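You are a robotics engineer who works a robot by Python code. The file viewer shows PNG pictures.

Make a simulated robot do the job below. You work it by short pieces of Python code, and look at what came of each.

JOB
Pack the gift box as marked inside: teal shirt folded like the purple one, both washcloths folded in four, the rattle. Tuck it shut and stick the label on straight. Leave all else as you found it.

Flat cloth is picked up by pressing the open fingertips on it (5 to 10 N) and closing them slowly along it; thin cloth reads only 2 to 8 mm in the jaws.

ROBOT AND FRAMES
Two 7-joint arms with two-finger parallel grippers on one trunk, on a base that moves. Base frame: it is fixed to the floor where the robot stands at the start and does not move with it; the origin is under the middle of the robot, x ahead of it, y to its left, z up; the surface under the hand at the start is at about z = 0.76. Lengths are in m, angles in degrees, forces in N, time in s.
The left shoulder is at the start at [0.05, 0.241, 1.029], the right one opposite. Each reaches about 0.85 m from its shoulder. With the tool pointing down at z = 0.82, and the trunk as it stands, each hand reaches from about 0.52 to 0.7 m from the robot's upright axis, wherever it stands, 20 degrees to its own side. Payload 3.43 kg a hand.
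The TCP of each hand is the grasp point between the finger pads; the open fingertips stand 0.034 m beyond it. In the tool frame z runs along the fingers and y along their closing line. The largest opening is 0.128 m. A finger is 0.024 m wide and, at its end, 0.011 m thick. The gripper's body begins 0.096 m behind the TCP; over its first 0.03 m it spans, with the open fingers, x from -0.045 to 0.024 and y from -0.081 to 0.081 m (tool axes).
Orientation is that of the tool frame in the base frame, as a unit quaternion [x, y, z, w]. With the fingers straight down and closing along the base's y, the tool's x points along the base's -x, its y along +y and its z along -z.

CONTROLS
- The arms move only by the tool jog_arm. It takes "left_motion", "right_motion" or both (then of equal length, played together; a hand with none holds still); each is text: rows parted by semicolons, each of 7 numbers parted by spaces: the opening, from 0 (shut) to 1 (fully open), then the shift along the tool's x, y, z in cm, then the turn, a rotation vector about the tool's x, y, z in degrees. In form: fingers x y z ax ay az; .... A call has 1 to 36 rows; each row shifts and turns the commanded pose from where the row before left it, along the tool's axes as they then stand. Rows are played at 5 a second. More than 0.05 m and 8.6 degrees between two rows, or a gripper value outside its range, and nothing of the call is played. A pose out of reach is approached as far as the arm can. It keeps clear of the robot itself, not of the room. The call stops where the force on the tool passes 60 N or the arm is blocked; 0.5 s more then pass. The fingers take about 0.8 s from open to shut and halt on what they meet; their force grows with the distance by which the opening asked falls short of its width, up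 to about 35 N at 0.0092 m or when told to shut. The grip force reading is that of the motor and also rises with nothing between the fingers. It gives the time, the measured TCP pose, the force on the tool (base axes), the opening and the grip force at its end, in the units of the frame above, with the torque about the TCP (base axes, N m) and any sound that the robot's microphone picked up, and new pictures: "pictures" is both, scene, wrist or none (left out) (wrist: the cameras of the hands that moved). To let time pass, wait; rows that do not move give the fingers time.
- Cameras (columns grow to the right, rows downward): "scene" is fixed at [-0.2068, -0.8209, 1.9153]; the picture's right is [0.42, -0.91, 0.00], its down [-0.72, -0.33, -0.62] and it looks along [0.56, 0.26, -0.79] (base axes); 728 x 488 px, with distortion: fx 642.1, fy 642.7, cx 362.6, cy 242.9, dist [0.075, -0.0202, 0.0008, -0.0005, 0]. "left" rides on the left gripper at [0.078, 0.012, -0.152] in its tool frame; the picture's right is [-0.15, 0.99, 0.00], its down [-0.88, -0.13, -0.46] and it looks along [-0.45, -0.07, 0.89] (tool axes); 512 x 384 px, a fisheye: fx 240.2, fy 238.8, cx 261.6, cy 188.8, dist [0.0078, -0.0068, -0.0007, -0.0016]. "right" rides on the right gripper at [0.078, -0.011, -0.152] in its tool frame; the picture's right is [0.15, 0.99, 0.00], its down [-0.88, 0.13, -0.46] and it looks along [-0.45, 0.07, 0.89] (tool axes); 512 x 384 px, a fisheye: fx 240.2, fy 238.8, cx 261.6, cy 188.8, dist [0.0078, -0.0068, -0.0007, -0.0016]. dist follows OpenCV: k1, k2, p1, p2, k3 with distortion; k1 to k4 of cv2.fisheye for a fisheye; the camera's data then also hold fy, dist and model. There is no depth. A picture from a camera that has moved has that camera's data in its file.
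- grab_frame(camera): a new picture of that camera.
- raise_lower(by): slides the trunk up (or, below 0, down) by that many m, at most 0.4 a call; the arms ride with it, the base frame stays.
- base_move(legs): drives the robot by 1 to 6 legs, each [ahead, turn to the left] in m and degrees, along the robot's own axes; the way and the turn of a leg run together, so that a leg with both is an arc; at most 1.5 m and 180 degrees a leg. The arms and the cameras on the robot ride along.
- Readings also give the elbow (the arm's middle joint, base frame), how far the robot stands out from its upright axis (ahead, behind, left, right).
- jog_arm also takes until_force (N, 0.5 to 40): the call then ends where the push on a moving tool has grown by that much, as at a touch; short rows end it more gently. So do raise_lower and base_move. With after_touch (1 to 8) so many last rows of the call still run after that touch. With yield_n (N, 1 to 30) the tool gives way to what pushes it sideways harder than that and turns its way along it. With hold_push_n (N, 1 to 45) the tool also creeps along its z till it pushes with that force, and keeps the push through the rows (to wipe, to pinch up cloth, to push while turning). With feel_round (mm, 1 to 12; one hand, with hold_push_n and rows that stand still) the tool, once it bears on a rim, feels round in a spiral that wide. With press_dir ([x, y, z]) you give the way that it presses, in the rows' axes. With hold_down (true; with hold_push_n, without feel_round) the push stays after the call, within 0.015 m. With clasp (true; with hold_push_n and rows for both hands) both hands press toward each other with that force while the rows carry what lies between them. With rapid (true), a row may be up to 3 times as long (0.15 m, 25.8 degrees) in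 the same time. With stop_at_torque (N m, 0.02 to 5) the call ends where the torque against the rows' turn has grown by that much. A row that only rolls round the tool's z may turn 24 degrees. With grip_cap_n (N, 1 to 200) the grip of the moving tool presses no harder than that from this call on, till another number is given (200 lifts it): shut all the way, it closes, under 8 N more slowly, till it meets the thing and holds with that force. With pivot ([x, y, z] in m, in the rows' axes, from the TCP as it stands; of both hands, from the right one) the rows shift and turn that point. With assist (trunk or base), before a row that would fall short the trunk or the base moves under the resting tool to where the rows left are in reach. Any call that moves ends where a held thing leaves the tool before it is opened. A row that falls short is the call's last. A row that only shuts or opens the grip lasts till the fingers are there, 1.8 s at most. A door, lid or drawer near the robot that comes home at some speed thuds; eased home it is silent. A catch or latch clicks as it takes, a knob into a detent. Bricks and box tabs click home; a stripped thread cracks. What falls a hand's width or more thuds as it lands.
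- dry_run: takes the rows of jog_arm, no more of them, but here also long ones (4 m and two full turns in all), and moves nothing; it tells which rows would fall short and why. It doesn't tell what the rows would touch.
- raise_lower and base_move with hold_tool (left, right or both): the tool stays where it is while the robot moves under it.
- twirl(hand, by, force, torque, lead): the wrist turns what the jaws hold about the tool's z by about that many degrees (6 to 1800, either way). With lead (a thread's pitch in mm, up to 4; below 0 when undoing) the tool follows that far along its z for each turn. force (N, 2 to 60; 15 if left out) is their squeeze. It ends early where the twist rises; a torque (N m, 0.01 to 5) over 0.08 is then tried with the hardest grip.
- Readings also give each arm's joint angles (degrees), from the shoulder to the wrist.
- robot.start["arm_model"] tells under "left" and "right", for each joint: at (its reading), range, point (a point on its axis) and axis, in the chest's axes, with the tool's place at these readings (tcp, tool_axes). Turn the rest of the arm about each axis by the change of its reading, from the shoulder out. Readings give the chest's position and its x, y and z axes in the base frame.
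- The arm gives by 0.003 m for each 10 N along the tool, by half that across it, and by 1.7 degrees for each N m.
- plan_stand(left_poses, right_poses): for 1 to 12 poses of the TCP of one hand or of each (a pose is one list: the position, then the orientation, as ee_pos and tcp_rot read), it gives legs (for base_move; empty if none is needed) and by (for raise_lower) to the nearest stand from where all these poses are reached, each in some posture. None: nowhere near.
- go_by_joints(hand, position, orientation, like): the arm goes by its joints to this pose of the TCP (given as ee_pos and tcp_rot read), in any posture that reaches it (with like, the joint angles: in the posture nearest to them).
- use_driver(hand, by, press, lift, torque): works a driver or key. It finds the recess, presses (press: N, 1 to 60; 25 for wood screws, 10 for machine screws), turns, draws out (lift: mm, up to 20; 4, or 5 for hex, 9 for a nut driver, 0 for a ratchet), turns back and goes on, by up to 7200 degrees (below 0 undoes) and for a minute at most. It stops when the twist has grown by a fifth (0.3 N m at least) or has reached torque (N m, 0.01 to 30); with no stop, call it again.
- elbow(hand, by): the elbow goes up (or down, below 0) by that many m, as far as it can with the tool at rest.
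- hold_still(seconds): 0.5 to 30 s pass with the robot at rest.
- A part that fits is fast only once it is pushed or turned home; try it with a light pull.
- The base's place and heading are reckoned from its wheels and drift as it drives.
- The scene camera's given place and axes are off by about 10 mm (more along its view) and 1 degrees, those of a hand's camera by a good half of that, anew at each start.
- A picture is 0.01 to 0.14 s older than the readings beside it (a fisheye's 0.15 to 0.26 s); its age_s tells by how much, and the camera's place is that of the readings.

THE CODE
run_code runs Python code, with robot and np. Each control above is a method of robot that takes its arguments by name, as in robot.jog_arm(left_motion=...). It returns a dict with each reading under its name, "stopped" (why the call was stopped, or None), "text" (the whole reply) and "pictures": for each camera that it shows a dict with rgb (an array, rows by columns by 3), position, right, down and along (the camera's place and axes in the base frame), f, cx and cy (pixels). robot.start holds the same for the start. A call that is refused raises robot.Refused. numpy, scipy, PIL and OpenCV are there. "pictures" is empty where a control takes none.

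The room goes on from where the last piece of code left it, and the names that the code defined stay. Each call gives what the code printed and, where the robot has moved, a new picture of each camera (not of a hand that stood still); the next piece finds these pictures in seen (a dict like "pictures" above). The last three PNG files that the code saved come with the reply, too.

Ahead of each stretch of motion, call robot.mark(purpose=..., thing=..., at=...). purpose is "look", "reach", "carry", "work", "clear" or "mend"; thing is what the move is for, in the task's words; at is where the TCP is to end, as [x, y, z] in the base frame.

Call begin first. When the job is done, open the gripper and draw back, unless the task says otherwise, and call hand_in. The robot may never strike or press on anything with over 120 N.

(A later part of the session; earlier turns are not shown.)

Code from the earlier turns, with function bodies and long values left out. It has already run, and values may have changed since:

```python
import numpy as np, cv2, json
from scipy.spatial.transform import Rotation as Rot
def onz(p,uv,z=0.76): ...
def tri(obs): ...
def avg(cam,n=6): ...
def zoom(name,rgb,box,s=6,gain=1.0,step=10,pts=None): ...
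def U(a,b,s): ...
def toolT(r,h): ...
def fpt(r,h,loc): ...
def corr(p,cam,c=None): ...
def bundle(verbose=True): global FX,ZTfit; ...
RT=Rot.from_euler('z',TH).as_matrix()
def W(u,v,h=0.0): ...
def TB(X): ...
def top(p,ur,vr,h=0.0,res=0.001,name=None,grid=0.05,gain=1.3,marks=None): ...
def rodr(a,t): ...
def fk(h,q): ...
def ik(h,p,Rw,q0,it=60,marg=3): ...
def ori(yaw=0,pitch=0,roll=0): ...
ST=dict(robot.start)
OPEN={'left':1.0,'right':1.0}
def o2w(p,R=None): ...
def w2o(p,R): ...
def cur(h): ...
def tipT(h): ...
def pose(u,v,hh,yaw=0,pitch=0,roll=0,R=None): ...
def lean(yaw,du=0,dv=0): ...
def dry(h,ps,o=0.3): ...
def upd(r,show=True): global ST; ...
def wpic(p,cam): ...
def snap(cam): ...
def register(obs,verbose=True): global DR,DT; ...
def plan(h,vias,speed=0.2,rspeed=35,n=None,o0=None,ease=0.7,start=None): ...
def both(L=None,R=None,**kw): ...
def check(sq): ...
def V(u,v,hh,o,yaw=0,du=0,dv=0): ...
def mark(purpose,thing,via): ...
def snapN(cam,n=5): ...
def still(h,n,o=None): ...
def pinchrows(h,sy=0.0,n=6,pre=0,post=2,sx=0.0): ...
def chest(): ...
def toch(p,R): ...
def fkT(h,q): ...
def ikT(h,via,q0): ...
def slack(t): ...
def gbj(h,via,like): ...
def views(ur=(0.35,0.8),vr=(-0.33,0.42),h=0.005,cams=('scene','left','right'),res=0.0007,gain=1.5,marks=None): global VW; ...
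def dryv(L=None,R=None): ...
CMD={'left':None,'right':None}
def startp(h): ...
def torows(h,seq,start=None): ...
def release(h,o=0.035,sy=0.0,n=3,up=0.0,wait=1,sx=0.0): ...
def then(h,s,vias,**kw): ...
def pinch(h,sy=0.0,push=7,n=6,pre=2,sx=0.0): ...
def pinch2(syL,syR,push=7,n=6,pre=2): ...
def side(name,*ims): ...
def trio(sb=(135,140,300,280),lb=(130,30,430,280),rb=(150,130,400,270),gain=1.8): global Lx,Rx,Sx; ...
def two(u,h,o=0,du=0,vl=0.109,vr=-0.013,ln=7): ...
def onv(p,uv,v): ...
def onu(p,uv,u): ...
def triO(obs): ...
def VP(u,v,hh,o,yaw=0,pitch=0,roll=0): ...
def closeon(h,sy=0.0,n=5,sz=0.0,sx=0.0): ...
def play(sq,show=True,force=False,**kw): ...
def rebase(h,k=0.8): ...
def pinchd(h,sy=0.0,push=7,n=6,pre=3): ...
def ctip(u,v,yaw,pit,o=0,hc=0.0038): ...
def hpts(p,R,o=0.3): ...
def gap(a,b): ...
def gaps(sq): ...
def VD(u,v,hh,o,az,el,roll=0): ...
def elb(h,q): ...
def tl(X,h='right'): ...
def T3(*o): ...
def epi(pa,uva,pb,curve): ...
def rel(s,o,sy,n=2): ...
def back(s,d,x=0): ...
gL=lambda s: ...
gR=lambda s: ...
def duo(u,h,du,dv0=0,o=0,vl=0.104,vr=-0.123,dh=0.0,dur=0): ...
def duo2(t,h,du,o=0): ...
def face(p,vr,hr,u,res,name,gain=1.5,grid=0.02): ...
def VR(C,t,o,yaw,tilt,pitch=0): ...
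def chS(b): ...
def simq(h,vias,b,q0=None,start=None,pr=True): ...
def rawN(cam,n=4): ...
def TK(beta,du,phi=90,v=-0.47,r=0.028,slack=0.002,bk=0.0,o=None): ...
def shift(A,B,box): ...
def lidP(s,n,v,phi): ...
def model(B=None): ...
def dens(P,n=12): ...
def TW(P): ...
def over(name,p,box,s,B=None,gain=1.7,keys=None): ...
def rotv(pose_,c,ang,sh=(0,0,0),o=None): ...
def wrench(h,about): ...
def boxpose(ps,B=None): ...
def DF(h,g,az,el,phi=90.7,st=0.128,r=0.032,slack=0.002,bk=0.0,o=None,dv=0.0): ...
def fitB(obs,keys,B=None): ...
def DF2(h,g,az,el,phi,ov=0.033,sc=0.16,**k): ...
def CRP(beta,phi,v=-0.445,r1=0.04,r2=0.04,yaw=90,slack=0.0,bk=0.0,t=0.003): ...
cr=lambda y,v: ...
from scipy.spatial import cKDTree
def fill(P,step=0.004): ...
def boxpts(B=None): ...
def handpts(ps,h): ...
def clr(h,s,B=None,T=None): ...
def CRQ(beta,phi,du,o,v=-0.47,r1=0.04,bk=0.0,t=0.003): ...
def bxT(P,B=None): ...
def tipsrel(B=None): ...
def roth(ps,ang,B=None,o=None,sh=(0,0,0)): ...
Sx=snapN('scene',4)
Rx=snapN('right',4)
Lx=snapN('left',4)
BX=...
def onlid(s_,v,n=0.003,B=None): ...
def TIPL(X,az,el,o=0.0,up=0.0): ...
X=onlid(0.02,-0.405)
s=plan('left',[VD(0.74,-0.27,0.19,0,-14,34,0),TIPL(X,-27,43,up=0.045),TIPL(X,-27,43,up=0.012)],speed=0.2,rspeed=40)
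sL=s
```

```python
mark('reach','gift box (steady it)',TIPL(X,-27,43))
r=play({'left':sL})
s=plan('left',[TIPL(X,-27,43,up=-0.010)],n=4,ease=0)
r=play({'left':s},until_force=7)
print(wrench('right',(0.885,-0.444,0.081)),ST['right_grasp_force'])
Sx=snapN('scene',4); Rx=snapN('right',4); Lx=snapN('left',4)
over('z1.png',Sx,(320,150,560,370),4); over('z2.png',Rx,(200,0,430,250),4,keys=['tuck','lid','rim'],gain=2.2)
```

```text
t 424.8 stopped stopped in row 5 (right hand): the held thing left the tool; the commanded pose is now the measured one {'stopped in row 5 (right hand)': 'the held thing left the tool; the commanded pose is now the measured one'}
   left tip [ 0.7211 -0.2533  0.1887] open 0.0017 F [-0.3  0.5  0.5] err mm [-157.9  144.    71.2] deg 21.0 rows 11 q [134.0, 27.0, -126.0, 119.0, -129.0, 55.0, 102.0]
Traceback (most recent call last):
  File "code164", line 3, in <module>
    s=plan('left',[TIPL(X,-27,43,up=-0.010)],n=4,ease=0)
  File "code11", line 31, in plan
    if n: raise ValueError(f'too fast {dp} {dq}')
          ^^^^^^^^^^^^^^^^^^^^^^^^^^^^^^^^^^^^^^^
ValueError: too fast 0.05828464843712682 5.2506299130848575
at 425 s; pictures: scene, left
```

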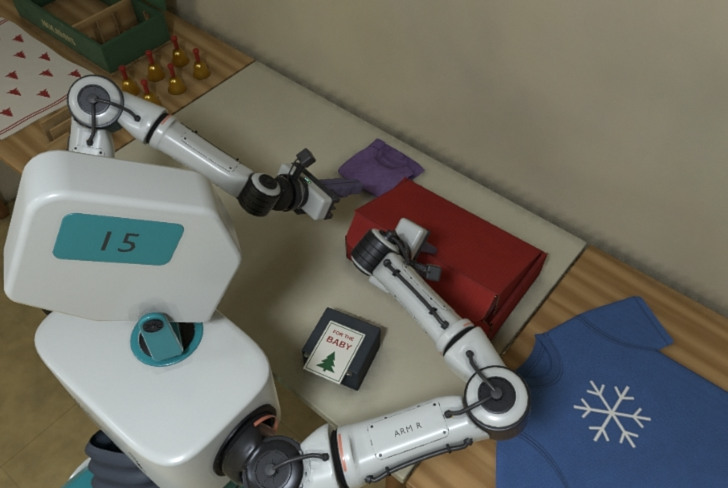

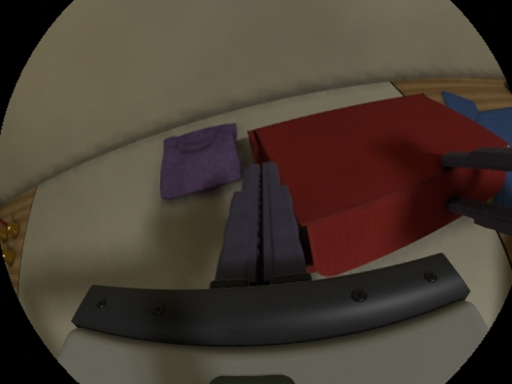

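```python
print(tipT('right'),wrench('right',(0.895,-0.444,0.081)),ST['right_grasp_force'],ST['right_opening'])
Sx=snapN('scene',6); Rx=snapN('right',4); Lx=snapN('left',4)
zoom('z1.png',Sx['rgb'],(330,160,560,350),5,1.8); zoom('z2.png',Rx['rgb'],(160,0,400,250),4,2.2); zoom('z3.png',Lx['rgb'],(230,70,512,300),4,2.2)
```

```text
[ 0.68139292 -0.46090389  0.14217138] (array([-1.1,  1. ,  2.4]), array([-0.08,  0.53, -0.23])) 0.1 0.0412
at 425 s; pictures: z1.png, z2.png, z3.png
```

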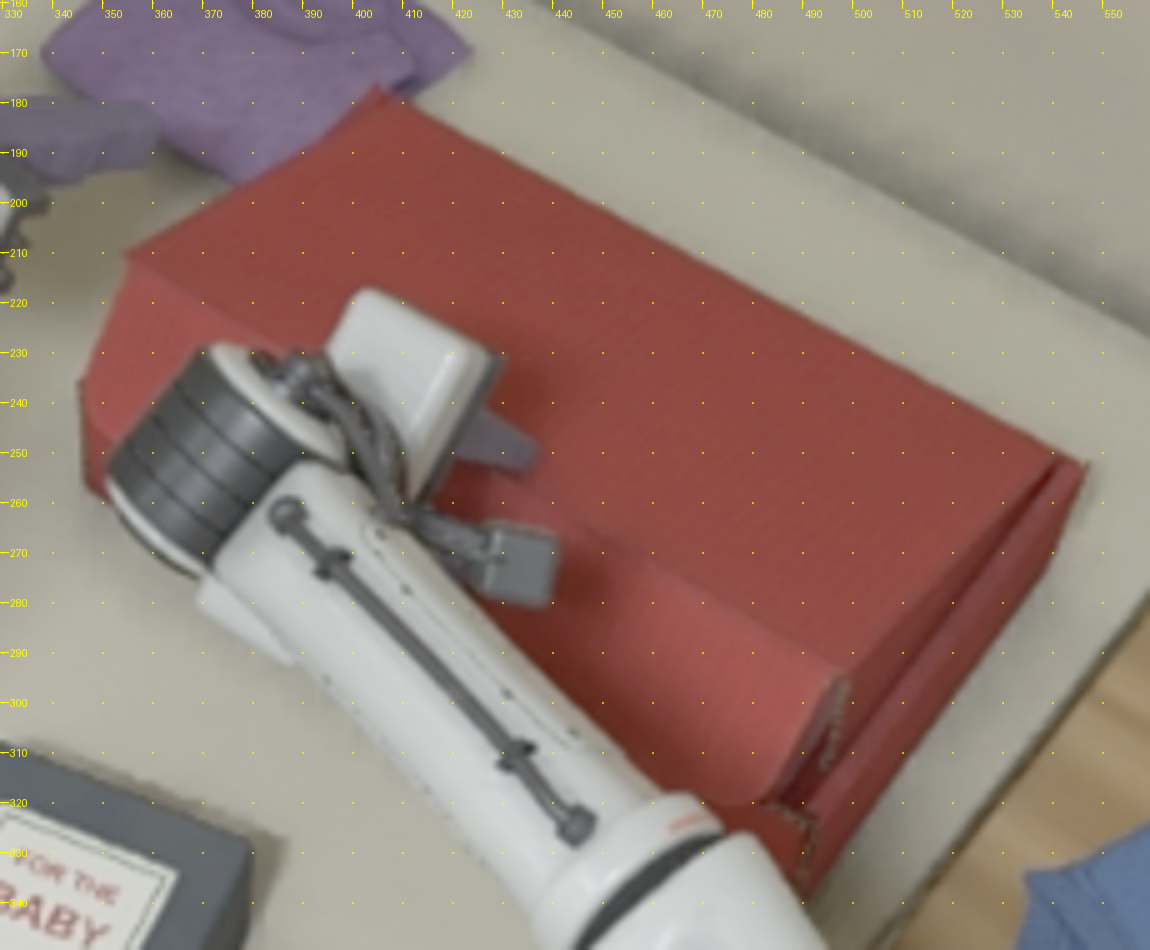

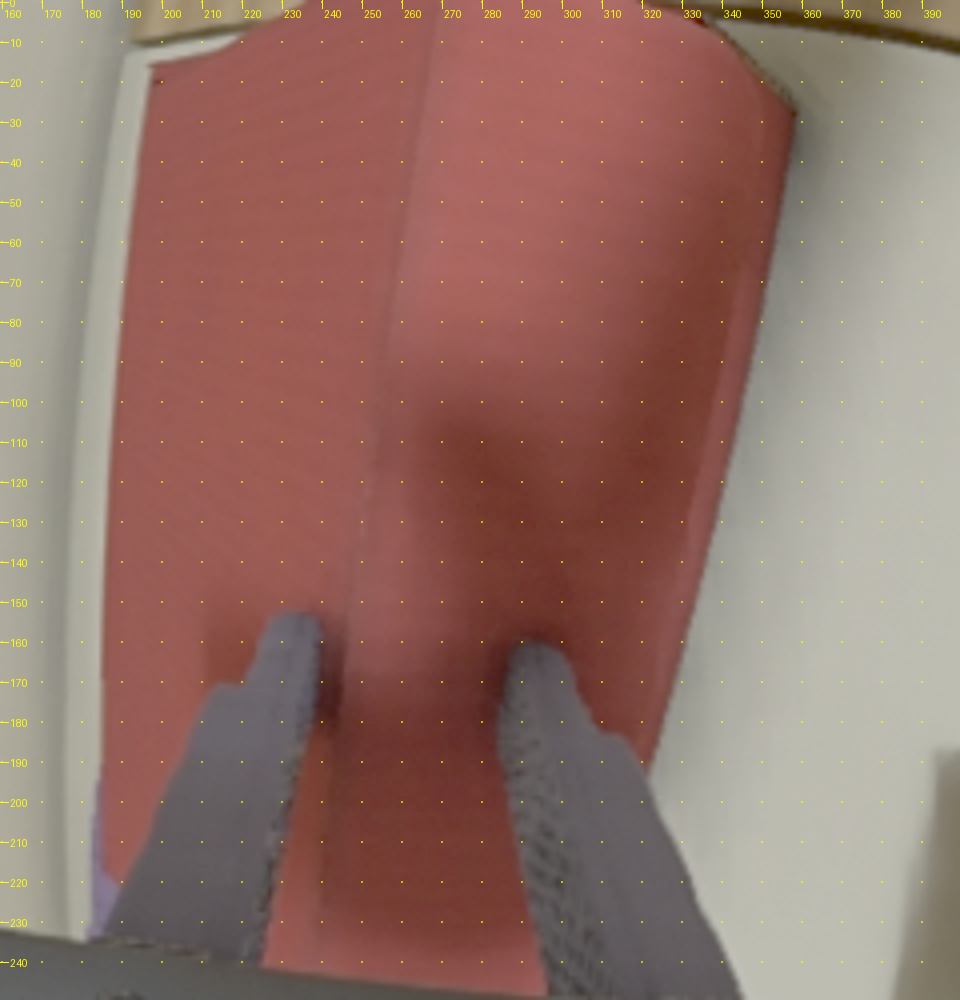

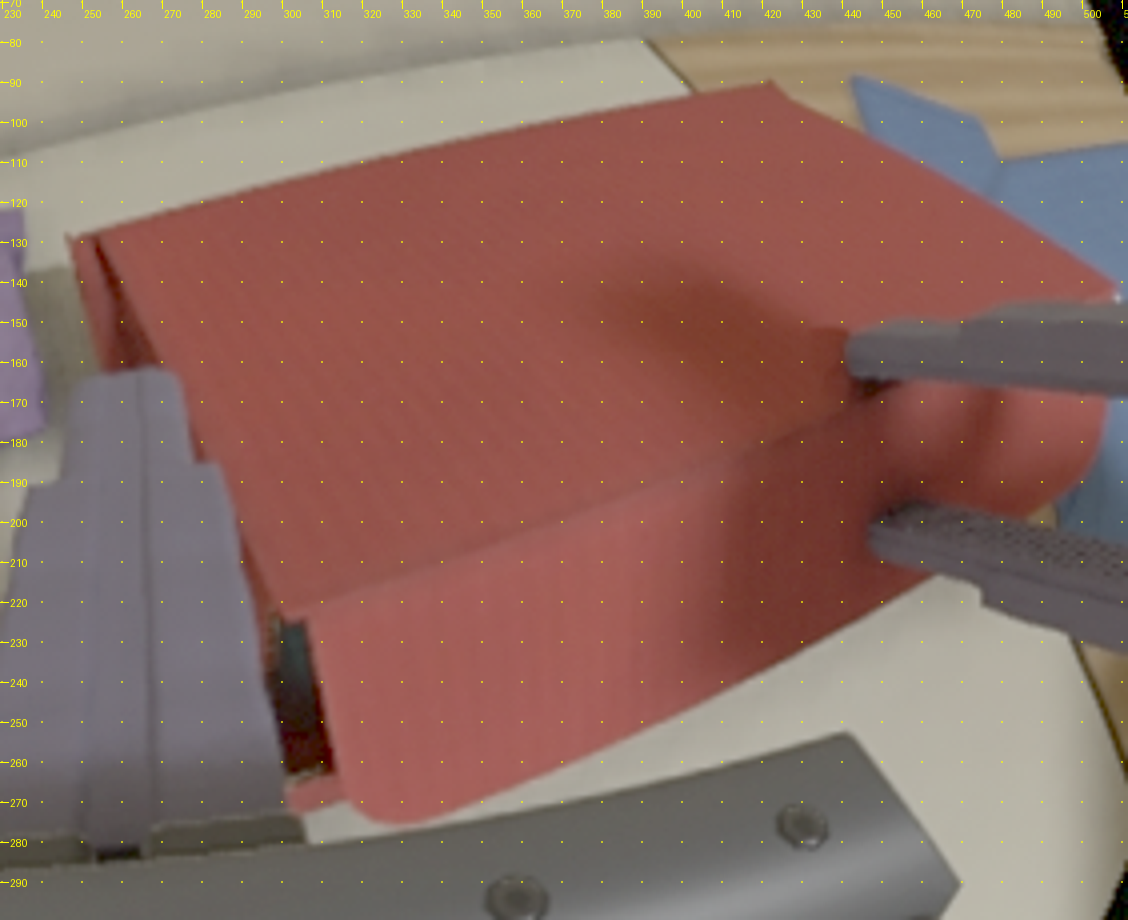

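```python
BX=fitB([(Sx,'rim',3,(547.3,252)),(Sx,'rim',0,(404.5,176.3)),(Sx,'base',1,(346.5,257)),(Sx,'lid',1,(354.5,210.3)),(Sx,'lid',2,(499.3,294)),(Sx,'rim',2,(492.5,324)),(Sx,'base',(2,3),(510,312)),(Rx,'base',2,(358.7,27.5)),(Rx,'tuck',(3,4),(348,50)),(Rx,'tuck',(3,4),(325.5,160)),(Rx,'lid',(1,2),(246,160)),(Rx,'lid',(1,2),(260,62))],['phi','x','y','th','beta']); print(tipsrel())
X=onlid(0.017,-0.40); print(X)
s=plan('left',[TIPL(X,-26,43,up=0.05),TIPL(X,-26,43,up=0.010)],speed=0.2,rspeed=40)
print(len(s),gaps({'left':s}),check({'left':s+[TIPL(X,-26,43,up=-0.008)]})); clr('left',s+[TIPL(X,-26,43)])
mark('mend','gift box (steady it)',TIPL(X,-26,43))
r=play({'left':s})
if r['stopped'] is None:
    r=play({'left':plan('left',[TIPL(X,-26,43,up=-0.010)],n=4,ease=0)},until_force=9)
print(wrench('right',(0.895,-0.444,0.081)),ST['right_grasp_force'])
Sx=snapN('scene',4); Rx=snapN('right',4); Lx=snapN('left',4)
over('z1.png',Sx,(320,150,560,370),4); over('z2.png',Rx,(200,0,430,250),4,keys=['tuck','lid','rim'],gain=2.2)
```

```text
{'phi': 19.8238, 'x': 0.041, 'y': 0.0, 'th': 2.2584, 'beta': 69.44} [-0.4 -1.2  0.2 -0.5 -0.3 -0.4  0.4 -0.7 -0.5 -1.8  0.7 -0.5  0.   1.2
 -1.6 -0.4  0.5 -0.7 -0.2]
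[[0.0385 0.0052]
 [0.0023 0.0014]]
[ 0.88223078 -0.39622343  0.0895874 ]
11 0.037 every row is in reach
lid [35, 44, 52, 58, 61, 62, 60, 55, 46, 21, 10, 1]
tuck [41, 56, 67, 65, 70, 78, 86, 88, 84, 67, 58, 51]
gl [35, 48, 67, 69, 80, 90, 96, 98, 94, 75, 67, 61]
gr [323, 291, 264, 243, 227, 217, 211, 207, 206, 198, 196, 192]
walls [100, 101, 108, 118, 128, 137, 142, 143, 139, 113, 101, 91]
disp [186, 201, 216, 230, 241, 250, 256, 259, 258, 241, 233, 227]
table [178, 176, 174, 171, 166, 161, 154, 147, 137, 111, 99, 89]
t 427.9 stopped None {}
   left tip [ 0.8892 -0.399   0.1044] open 0.0001 F [ 0.4  1.3 -0.1] err mm [-0.4  0.6 -3.9] deg 0.56 rows 11 q [102.0, -2.0, -115.0, 46.0, -85.0, 38.0, 30.0]
t 429.5 stopped stopped in row 4 (left hand): the force on the tool changed by as much as was asked; the commanded pose now lies on the row's line, as far along as the tool got {'stopped in row 4 (left hand)': "the force on the tool changed by as much as was asked; the commanded pose now lies on the row's line, as far along as the tool got"}
   left tip [ 0.8914 -0.4     0.0964] open 0.0001 F [ 0.7 -0.4  1. ] err mm [ 1.6 -0.3  7.9] deg 0.54 rows 4 q [102.0, -2.0, -115.0, 46.0, -86.0, 37.0, 31.0]
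(array([-1.5, -0.5,  0.5]), array([0.04, 0.05, 0.11])) 0.3
at 430 s; pictures: scene, left, z1.png, z2.png
```

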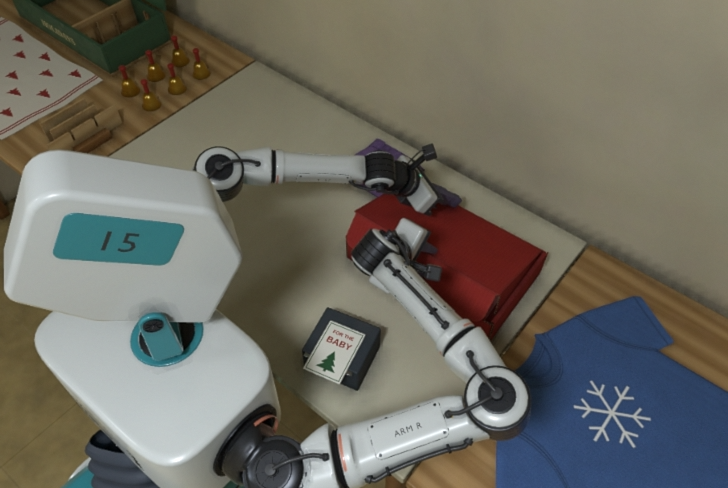

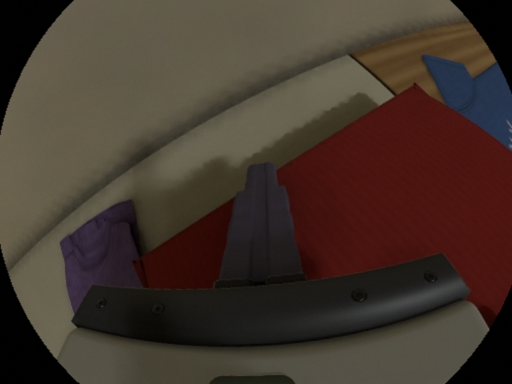

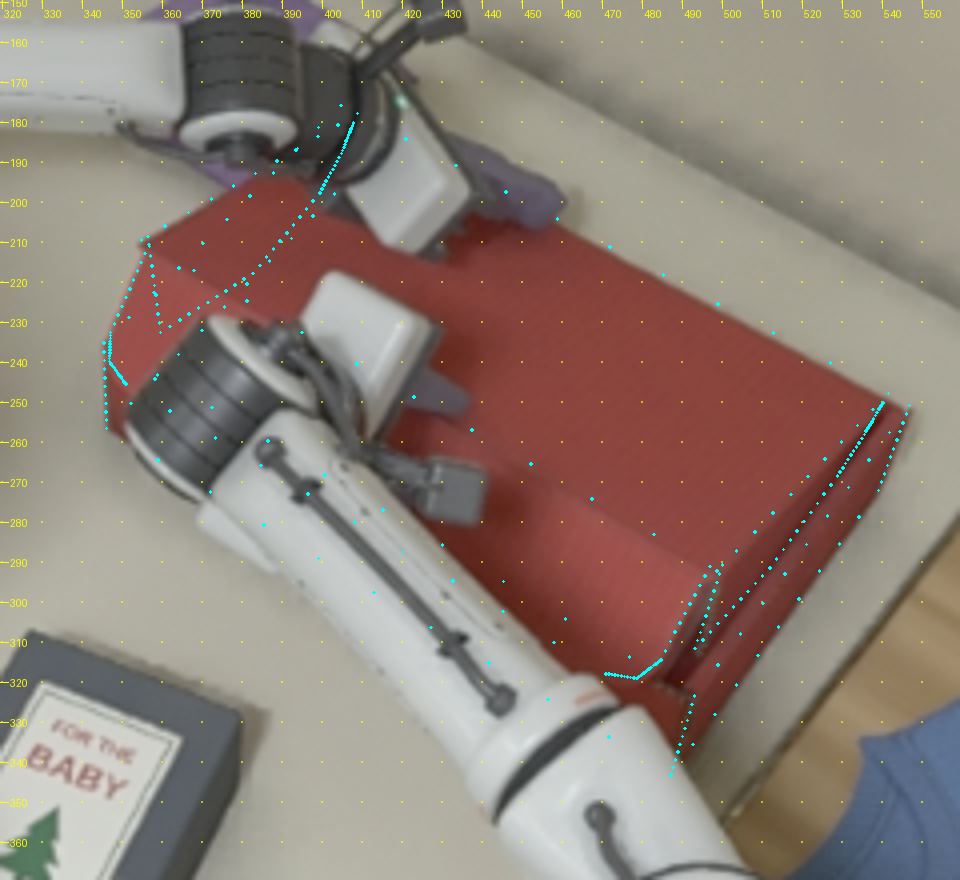

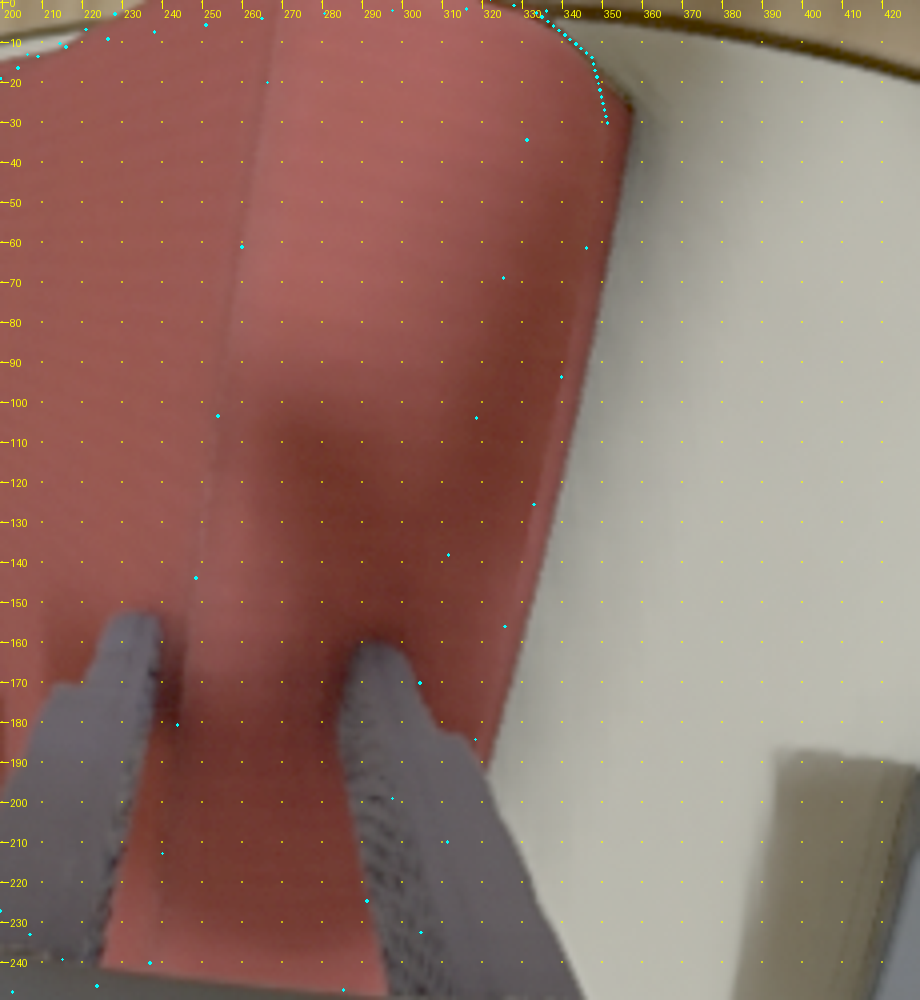

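```python
def shf(ps,d,o=None): return (ps[0]+RT@np.array(d,float),ps[1],ps[2] if o is None else o/0.128)
L0=(*cur('left'),0.0); R0_=(*cur('right'),OPEN['right'])
CMD['left']=None
sL=plan('left',[shf(L0,(0,0,-0.0065))],n=2,ease=0); sL=then('left',sL,[shf(L0,(-0.027,0,-0.0065))],n=5,ease=0.5); sL+=[sL[-1]]*2
c_=R0_[1][:,1]*(-0.001)
sR=[R0_]*2; sR=then('right',sR,[(R0_[0]+RT@np.array([-0.014,0,0.0005])+c_,R0_[1],0.0435/0.128)],n=5,ease=0.5); sR+=[sR[-1]]*2
sq={'left':sL,'right':sR}; print(gaps(sq))
mark('mend','gift box tuck flap',sR[-1])
r=play(sq)
print(wrench('right',(0.872,-0.444,0.081)),ST['right_grasp_force'])
Sx=snapN('scene',4); Rx=snapN('right',4); Lx=snapN('left',4)
BX.update(x=0.016,beta=87,phi=21.5)
over('z1.png',Sx,(320,150,560,370),4); over('z2.png',Rx,(180,0,430,250),4,keys=['tuck','lid','rim'],gain=2.2)
```

```text
0.028
t 431.4 stopped None {'left_mean force': [7.58, -1.13, 10.91], 'right_mean force': [-3.02, 0.13, 0.61]}
   left tip [ 0.8682 -0.397   0.0975] open 0.0001 F [ 8.2  1.5 10. ] err mm [3.5 3.1 7.3] deg 0.63 rows 9 q [106.0, 1.0, -119.0, 58.0, -92.0, 35.0, 43.0]
   right tip [ 0.6669 -0.4596  0.145 ] open 0.0431 F [-2.7 -0.7  1.4] err mm [-1.6 -0.7  2.3] deg 0.26 rows 9 q [108.0, 40.0, -93.0, 119.0, 67.0, -82.0, -11.0]
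(array([-2.7, -0.7,  1.4]), array([0.01, 0.19, 0.13])) 0.8
at 431 s; pictures: scene, right, left, z1.png, z2.png
```

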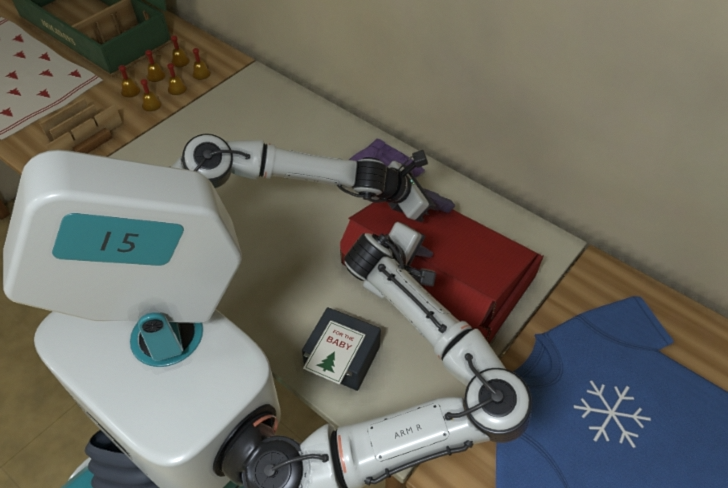

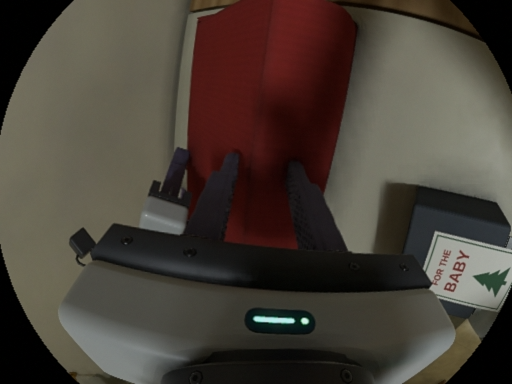

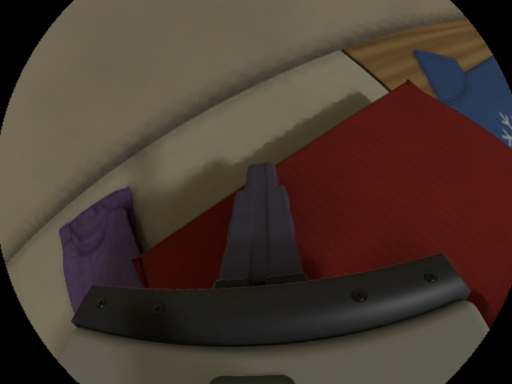

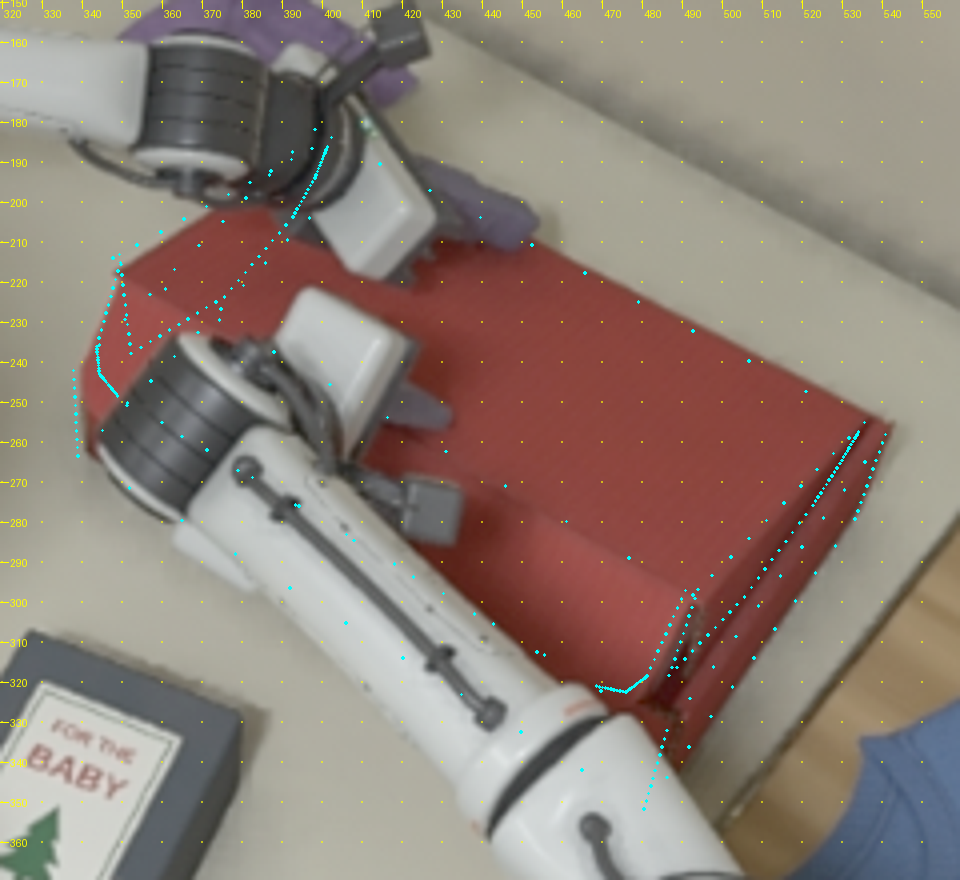

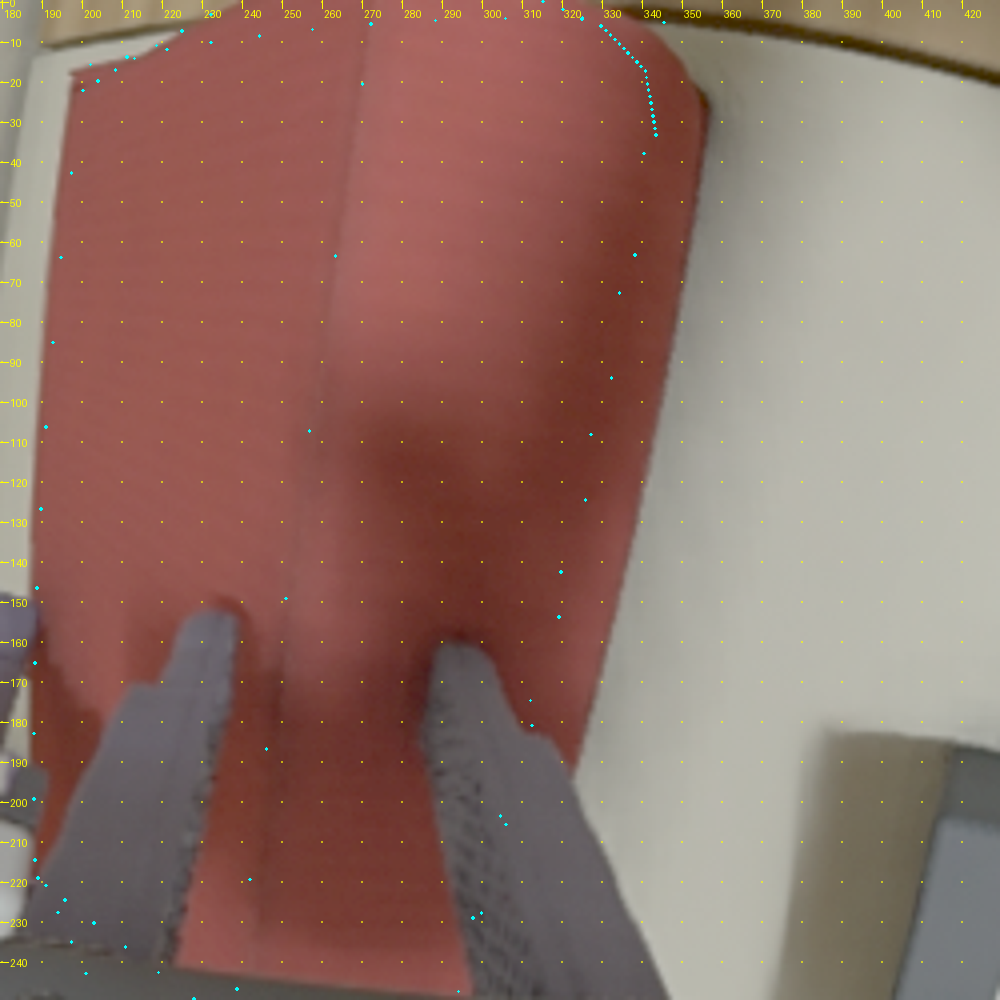

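```python
Sx=snapN('scene',8)
zoom('z1.png',Sx['rgb'],(450,245,550,350),9,2.2,step=5)
zoom('z2.png',Sx['rgb'],(330,195,400,275),12,2.2,step=5)
Rx=snapN('right',8); zoom('z3.png',Rx['rgb'],(290,0,370,200),5,2.2,step=10)
```

```text
at 431 s; pictures: z1.png, z2.png, z3.png
```

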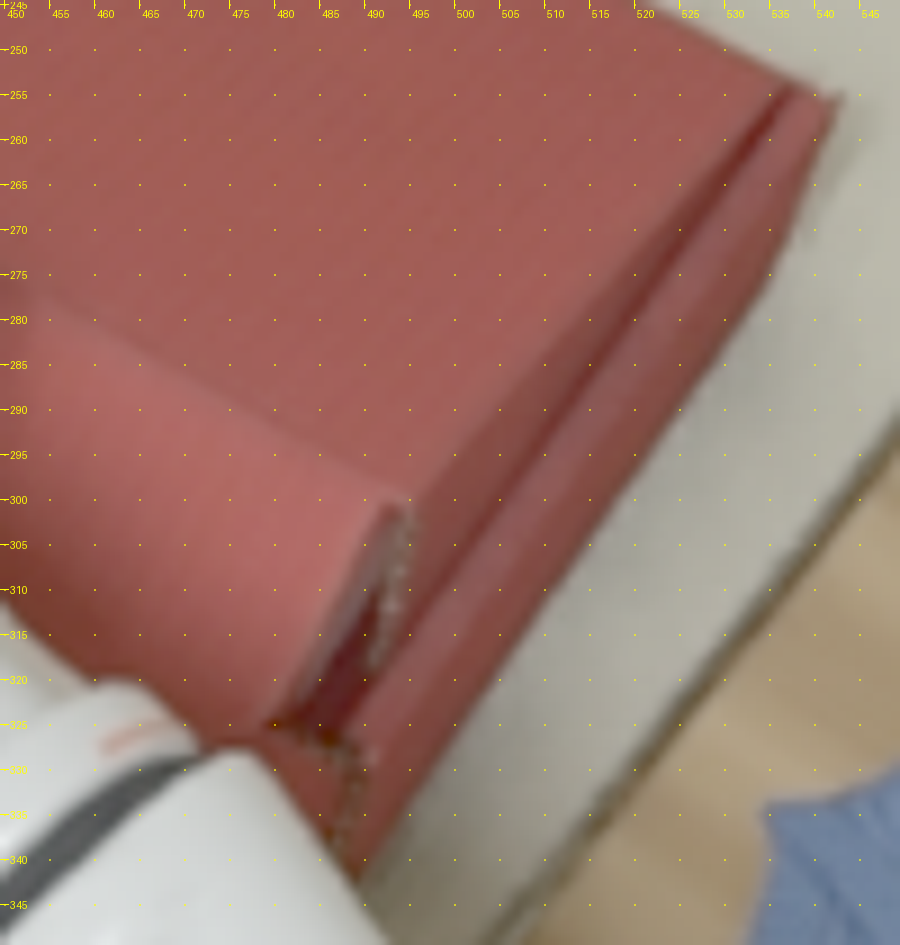

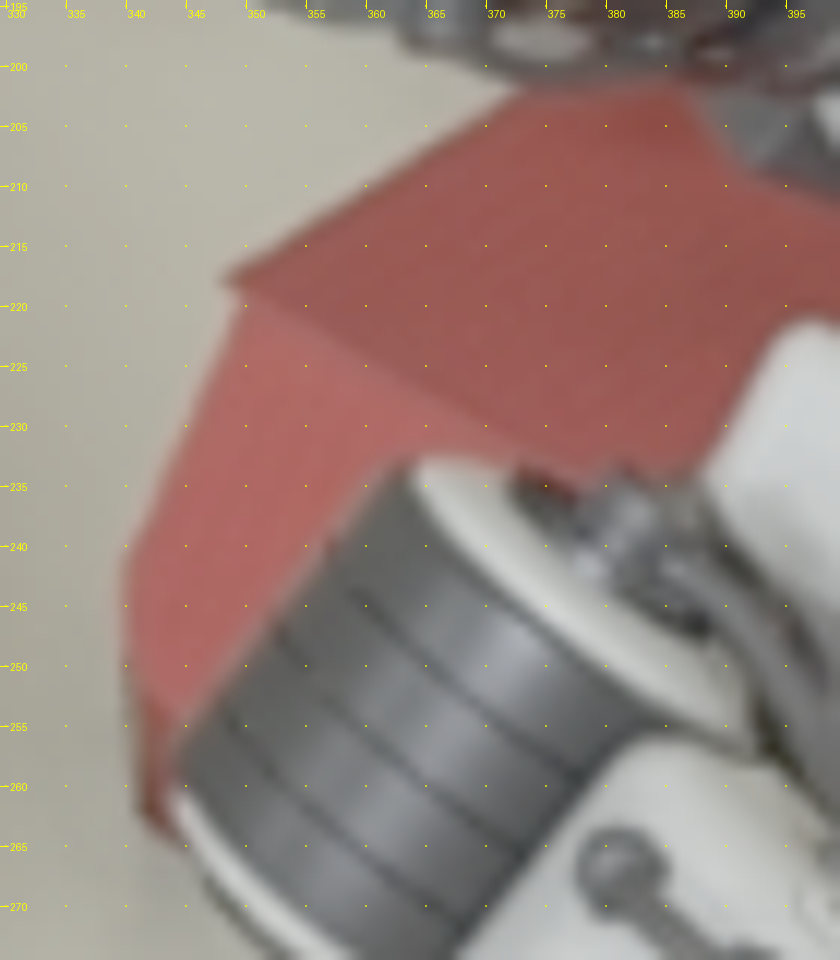

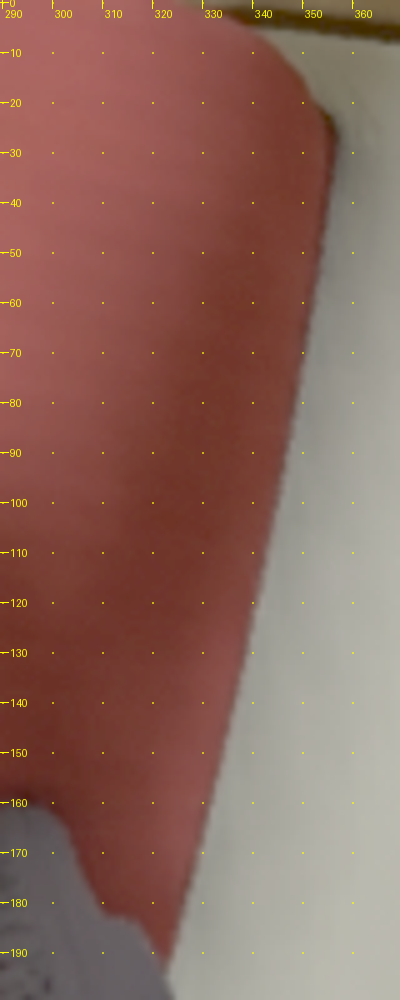

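```python
BX=fitB([(Sx,'rim',3,(543,255)),(Sx,'base',1,(341.3,262.7)),(Sx,'lid',1,(348,217.8)),(Sx,'lid',2,(494.8,299.5)),(Sx,'rim',2,(489.5,327.5)),(Sx,'base',(2,3),(510,311)),(Sx,'base',3,(535.3,275.5)),(Sx,'tuck',(6,7),(484,317)),(Sx,'tuck',(0,1),(343.3,235)),(Rx,'base',2,(357.3,26)),(Rx,'tuck',(3,4),(353.5,35)),(Rx,'tuck',(3,4),(330,160)),(Rx,'lid',(1,2),(251,160)),(Rx,'lid',(1,2),(263.5,62))],['phi','x','y','th','beta']); print(tipsrel())
print(model()['tuck'][3:5].round(4),model()['rim'][1:3].round(4))
over('z2.png',Rx,(180,0,430,250),4,keys=['tuck','lid','rim'],gain=2.2)
```

```text
{'phi': 18.8929, 'x': 0.0247, 'y': 0.0004, 'th': 3.4354, 'beta': 65.7383} [-0.3 -1.2 -0.2 -0.1  1.1 -0.9  0.4 -1.1  1.   0.8 -0.1 -0.3 -0.5  0.8
  0.1  0.7 -0.3 -0.1  0.2 -0.5 -0.5]
[[0.0332 0.0056]
 [0.0035 0.0089]]
[[ 0.6187 -0.3065  0.0991]
 [ 0.6363 -0.599   0.0991]] [[ 0.6489 -0.2666  0.078 ]
 [ 0.6709 -0.633   0.078 ]]
at 431 s; pictures: z2.png
```

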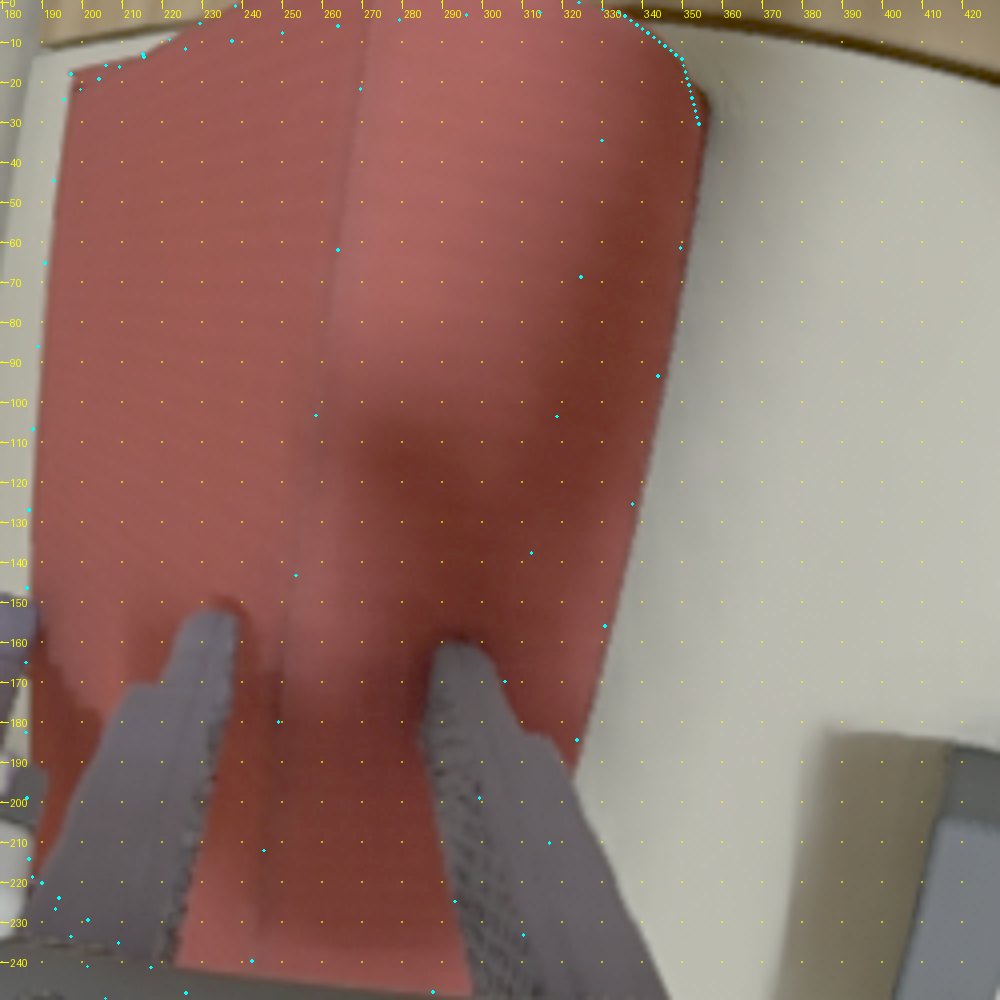

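```python
L0=(*startp('left'),0.0) if CMD['left'] is None else (*CMD['left'],0.0)
print('left cmd offset',(L0[0]-cur('left')[0])@RT,(startp('left')[0]-cur('left')[0])@RT)
def playc(sq,**kw):
    "rows counted from the commanded poses (for hands under load)"
    st={h:(CMD[h] if CMD[h] is not None else cur(h)) for h in sq}
    mv={h+'_motion':torows(h,s,st[h]) for h,s in sq.items()}
    t=robot.dry_run(**mv)['text']
    if 'every row is in reach' not in t: raise RuntimeError(t)
    r=robot.jog_arm(**mv,**kw)
    for h,s in sq.items(): OPEN[h]=float(s[-1][2]); CMD[h]=(s[-1][0],s[-1][1]) if r['stopped'] is None else None
    if r['stopped'] and 'measured' in r['stopped']: CMD['left']=CMD['right']=None
    upd(r,False); print('t',r['time'],'stopped',r['stopped'],{k:(np.array(v)@RT).round(1).tolist() for k,v in r.items() if 'mean force' in k})
    for h,s in sq.items(): print('  ',h,'tip',tipT(h).round(4),'open',ST[h+'_opening'],'grip',ST[h+'_grasp_force'],'F',(np.array(ST[h+'_wrist_force'])@RT).round(1),'err mm',((cur(h)[0]-s[-1][0])@RT*1000).round(1),'q',np.round(ST[h+'_joint angles']).tolist())
    return r
def cm(h): return (*(CMD[h] if CMD[h] is not None else cur(h)),OPEN[h])
def pc(h,vias,**k): c=cm(h); return plan(h,vias,start=c[:2],o0=c[2],**k)
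L0=cm('left'); R0_=cm('right')
sL=pc('left',[shf(L0,(0.002,0,0.003))],n=2,ease=0); sL+=[sL[-1]]*4
sR=pc('right',[shf(R0_,(0.017,0.001,0.0025))],n=4,ease=0.4); sR+=[sR[-1]]*2
r=playc({'left':sL,'right':sR})
Sx=snapN('scene',6); Rx=snapN('right',5)
BX.update(beta=90,phi=21.3)
over('z1.png',Sx,(330,190,560,350),5); over('z2.png',Rx,(180,0,430,250),4,keys=['tuck','lid','rim'],gain=2.2)
```

```text
left cmd offset [-0.00353971 -0.00308136 -0.0073    ] [0. 0. 0.]
t 432.7 stopped None {'left_mean force': [4.8, 2.2, 7.9], 'right_mean force': [-7.1, -1.7, 0.6]}
   left tip [ 0.8684 -0.3976  0.0975] open 0.0001 grip 27.3 F [5.1 1.8 8.8] err mm [1.8 2.2 4.4] q [106.0, 1.0, -119.0, 57.0, -92.0, 35.0, 43.0]
   right tip [ 0.6822 -0.4589  0.1469] open 0.0436 grip 1.9 F [-6.9 -1.6  0.9] err mm [-3.2 -1.   1.8] q [108.0, 39.0, -93.0, 116.0, 68.0, -81.0, -14.0]
at 433 s; pictures: scene, right, z1.png, z2.png
```

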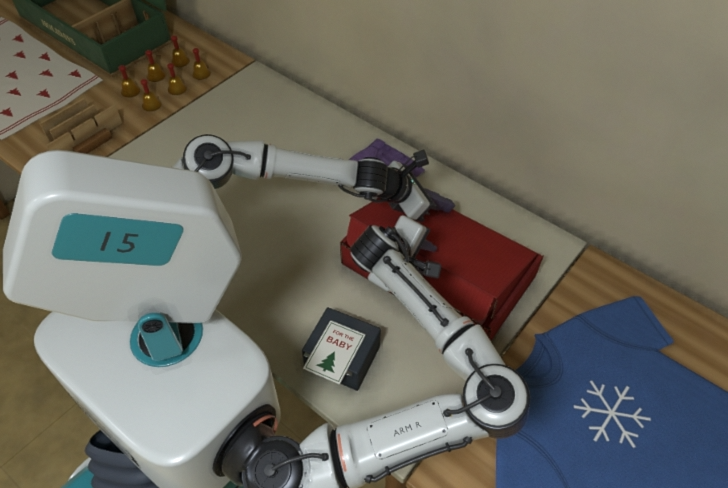

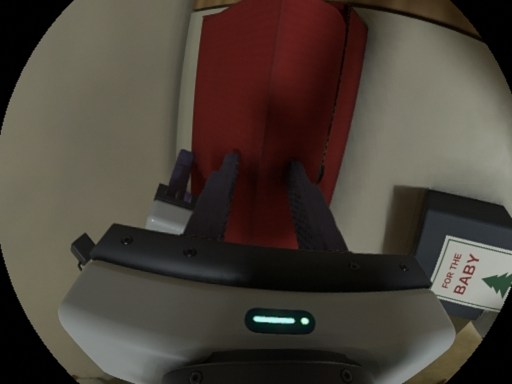

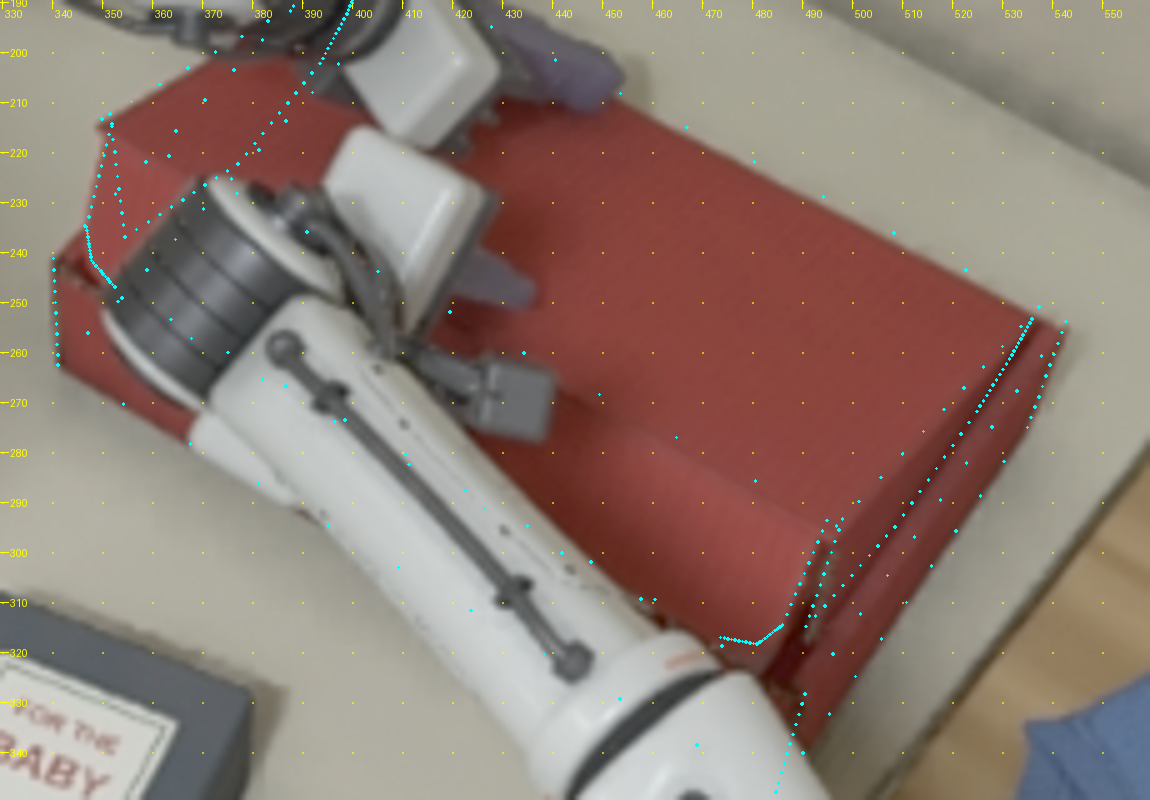

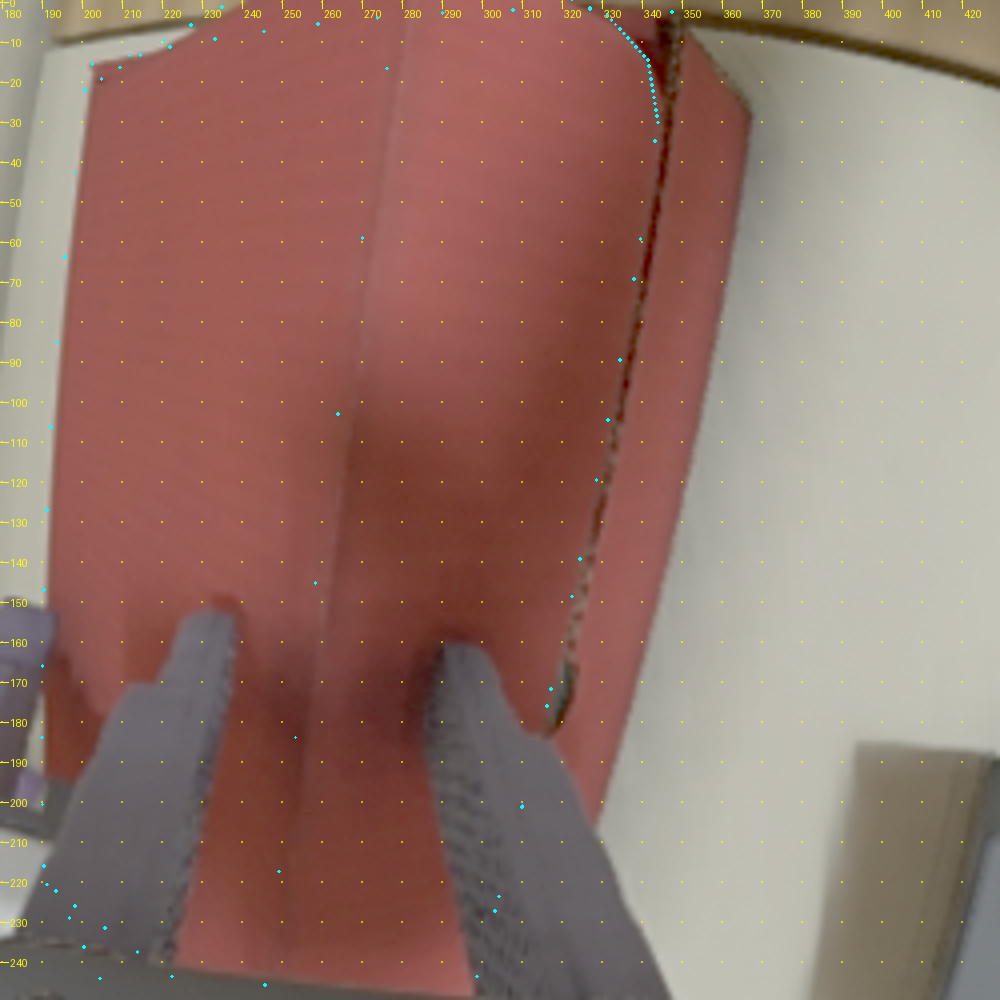

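```python
L0=cm('left'); R0_=cm('right')
L1=shf(L0,(-0.001,0,-0.003)); R1_=shf(R0_,(0.0115,0.0005,-0.001))
d=cKDTree(handpts((*cur('left'),0),'left')).query(handpts(R1_,'right'))[0].min(); print('hand gap',d)
assert d>0.015
sL=pc('left',[L1],n=2,ease=0); sL+=[sL[-1]]*4
sR=pc('right',[R1_],n=4,ease=0.4); sR+=[sR[-1]]*2
r=playc({'left':sL,'right':sR})
Sx=snapN('scene',6); Rx=snapN('right',5)
BX.update(beta=106,phi=20.8)
over('z1.png',Sx,(330,190,560,350),5); over('z2.png',Rx,(180,0,430,250),4,keys=['tuck','lid','rim'],gain=2.2)
```

```text
hand gap 0.021549918186445534
t 434.0 stopped None {'left_mean force': [5.6, 1.7, 11.8], 'right_mean force': [-9.6, -2.0, 1.5]}
   left tip [ 0.8683 -0.3976  0.0976] open 0.0001 grip 27.1 F [ 5.6  0.7 11.2] err mm [2.5 2.4 7.3] q [106.0, 1.0, -119.0, 58.0, -93.0, 35.0, 44.0]
   right tip [ 0.6912 -0.4593  0.1477] open 0.0441 grip 3.4 F [-9.1 -2.4  1.6] err mm [-5.5 -1.9  3.7] q [107.0, 38.0, -93.0, 113.0, 68.0, -80.0, -15.0]
at 434 s; pictures: scene, right, z1.png, z2.png
```

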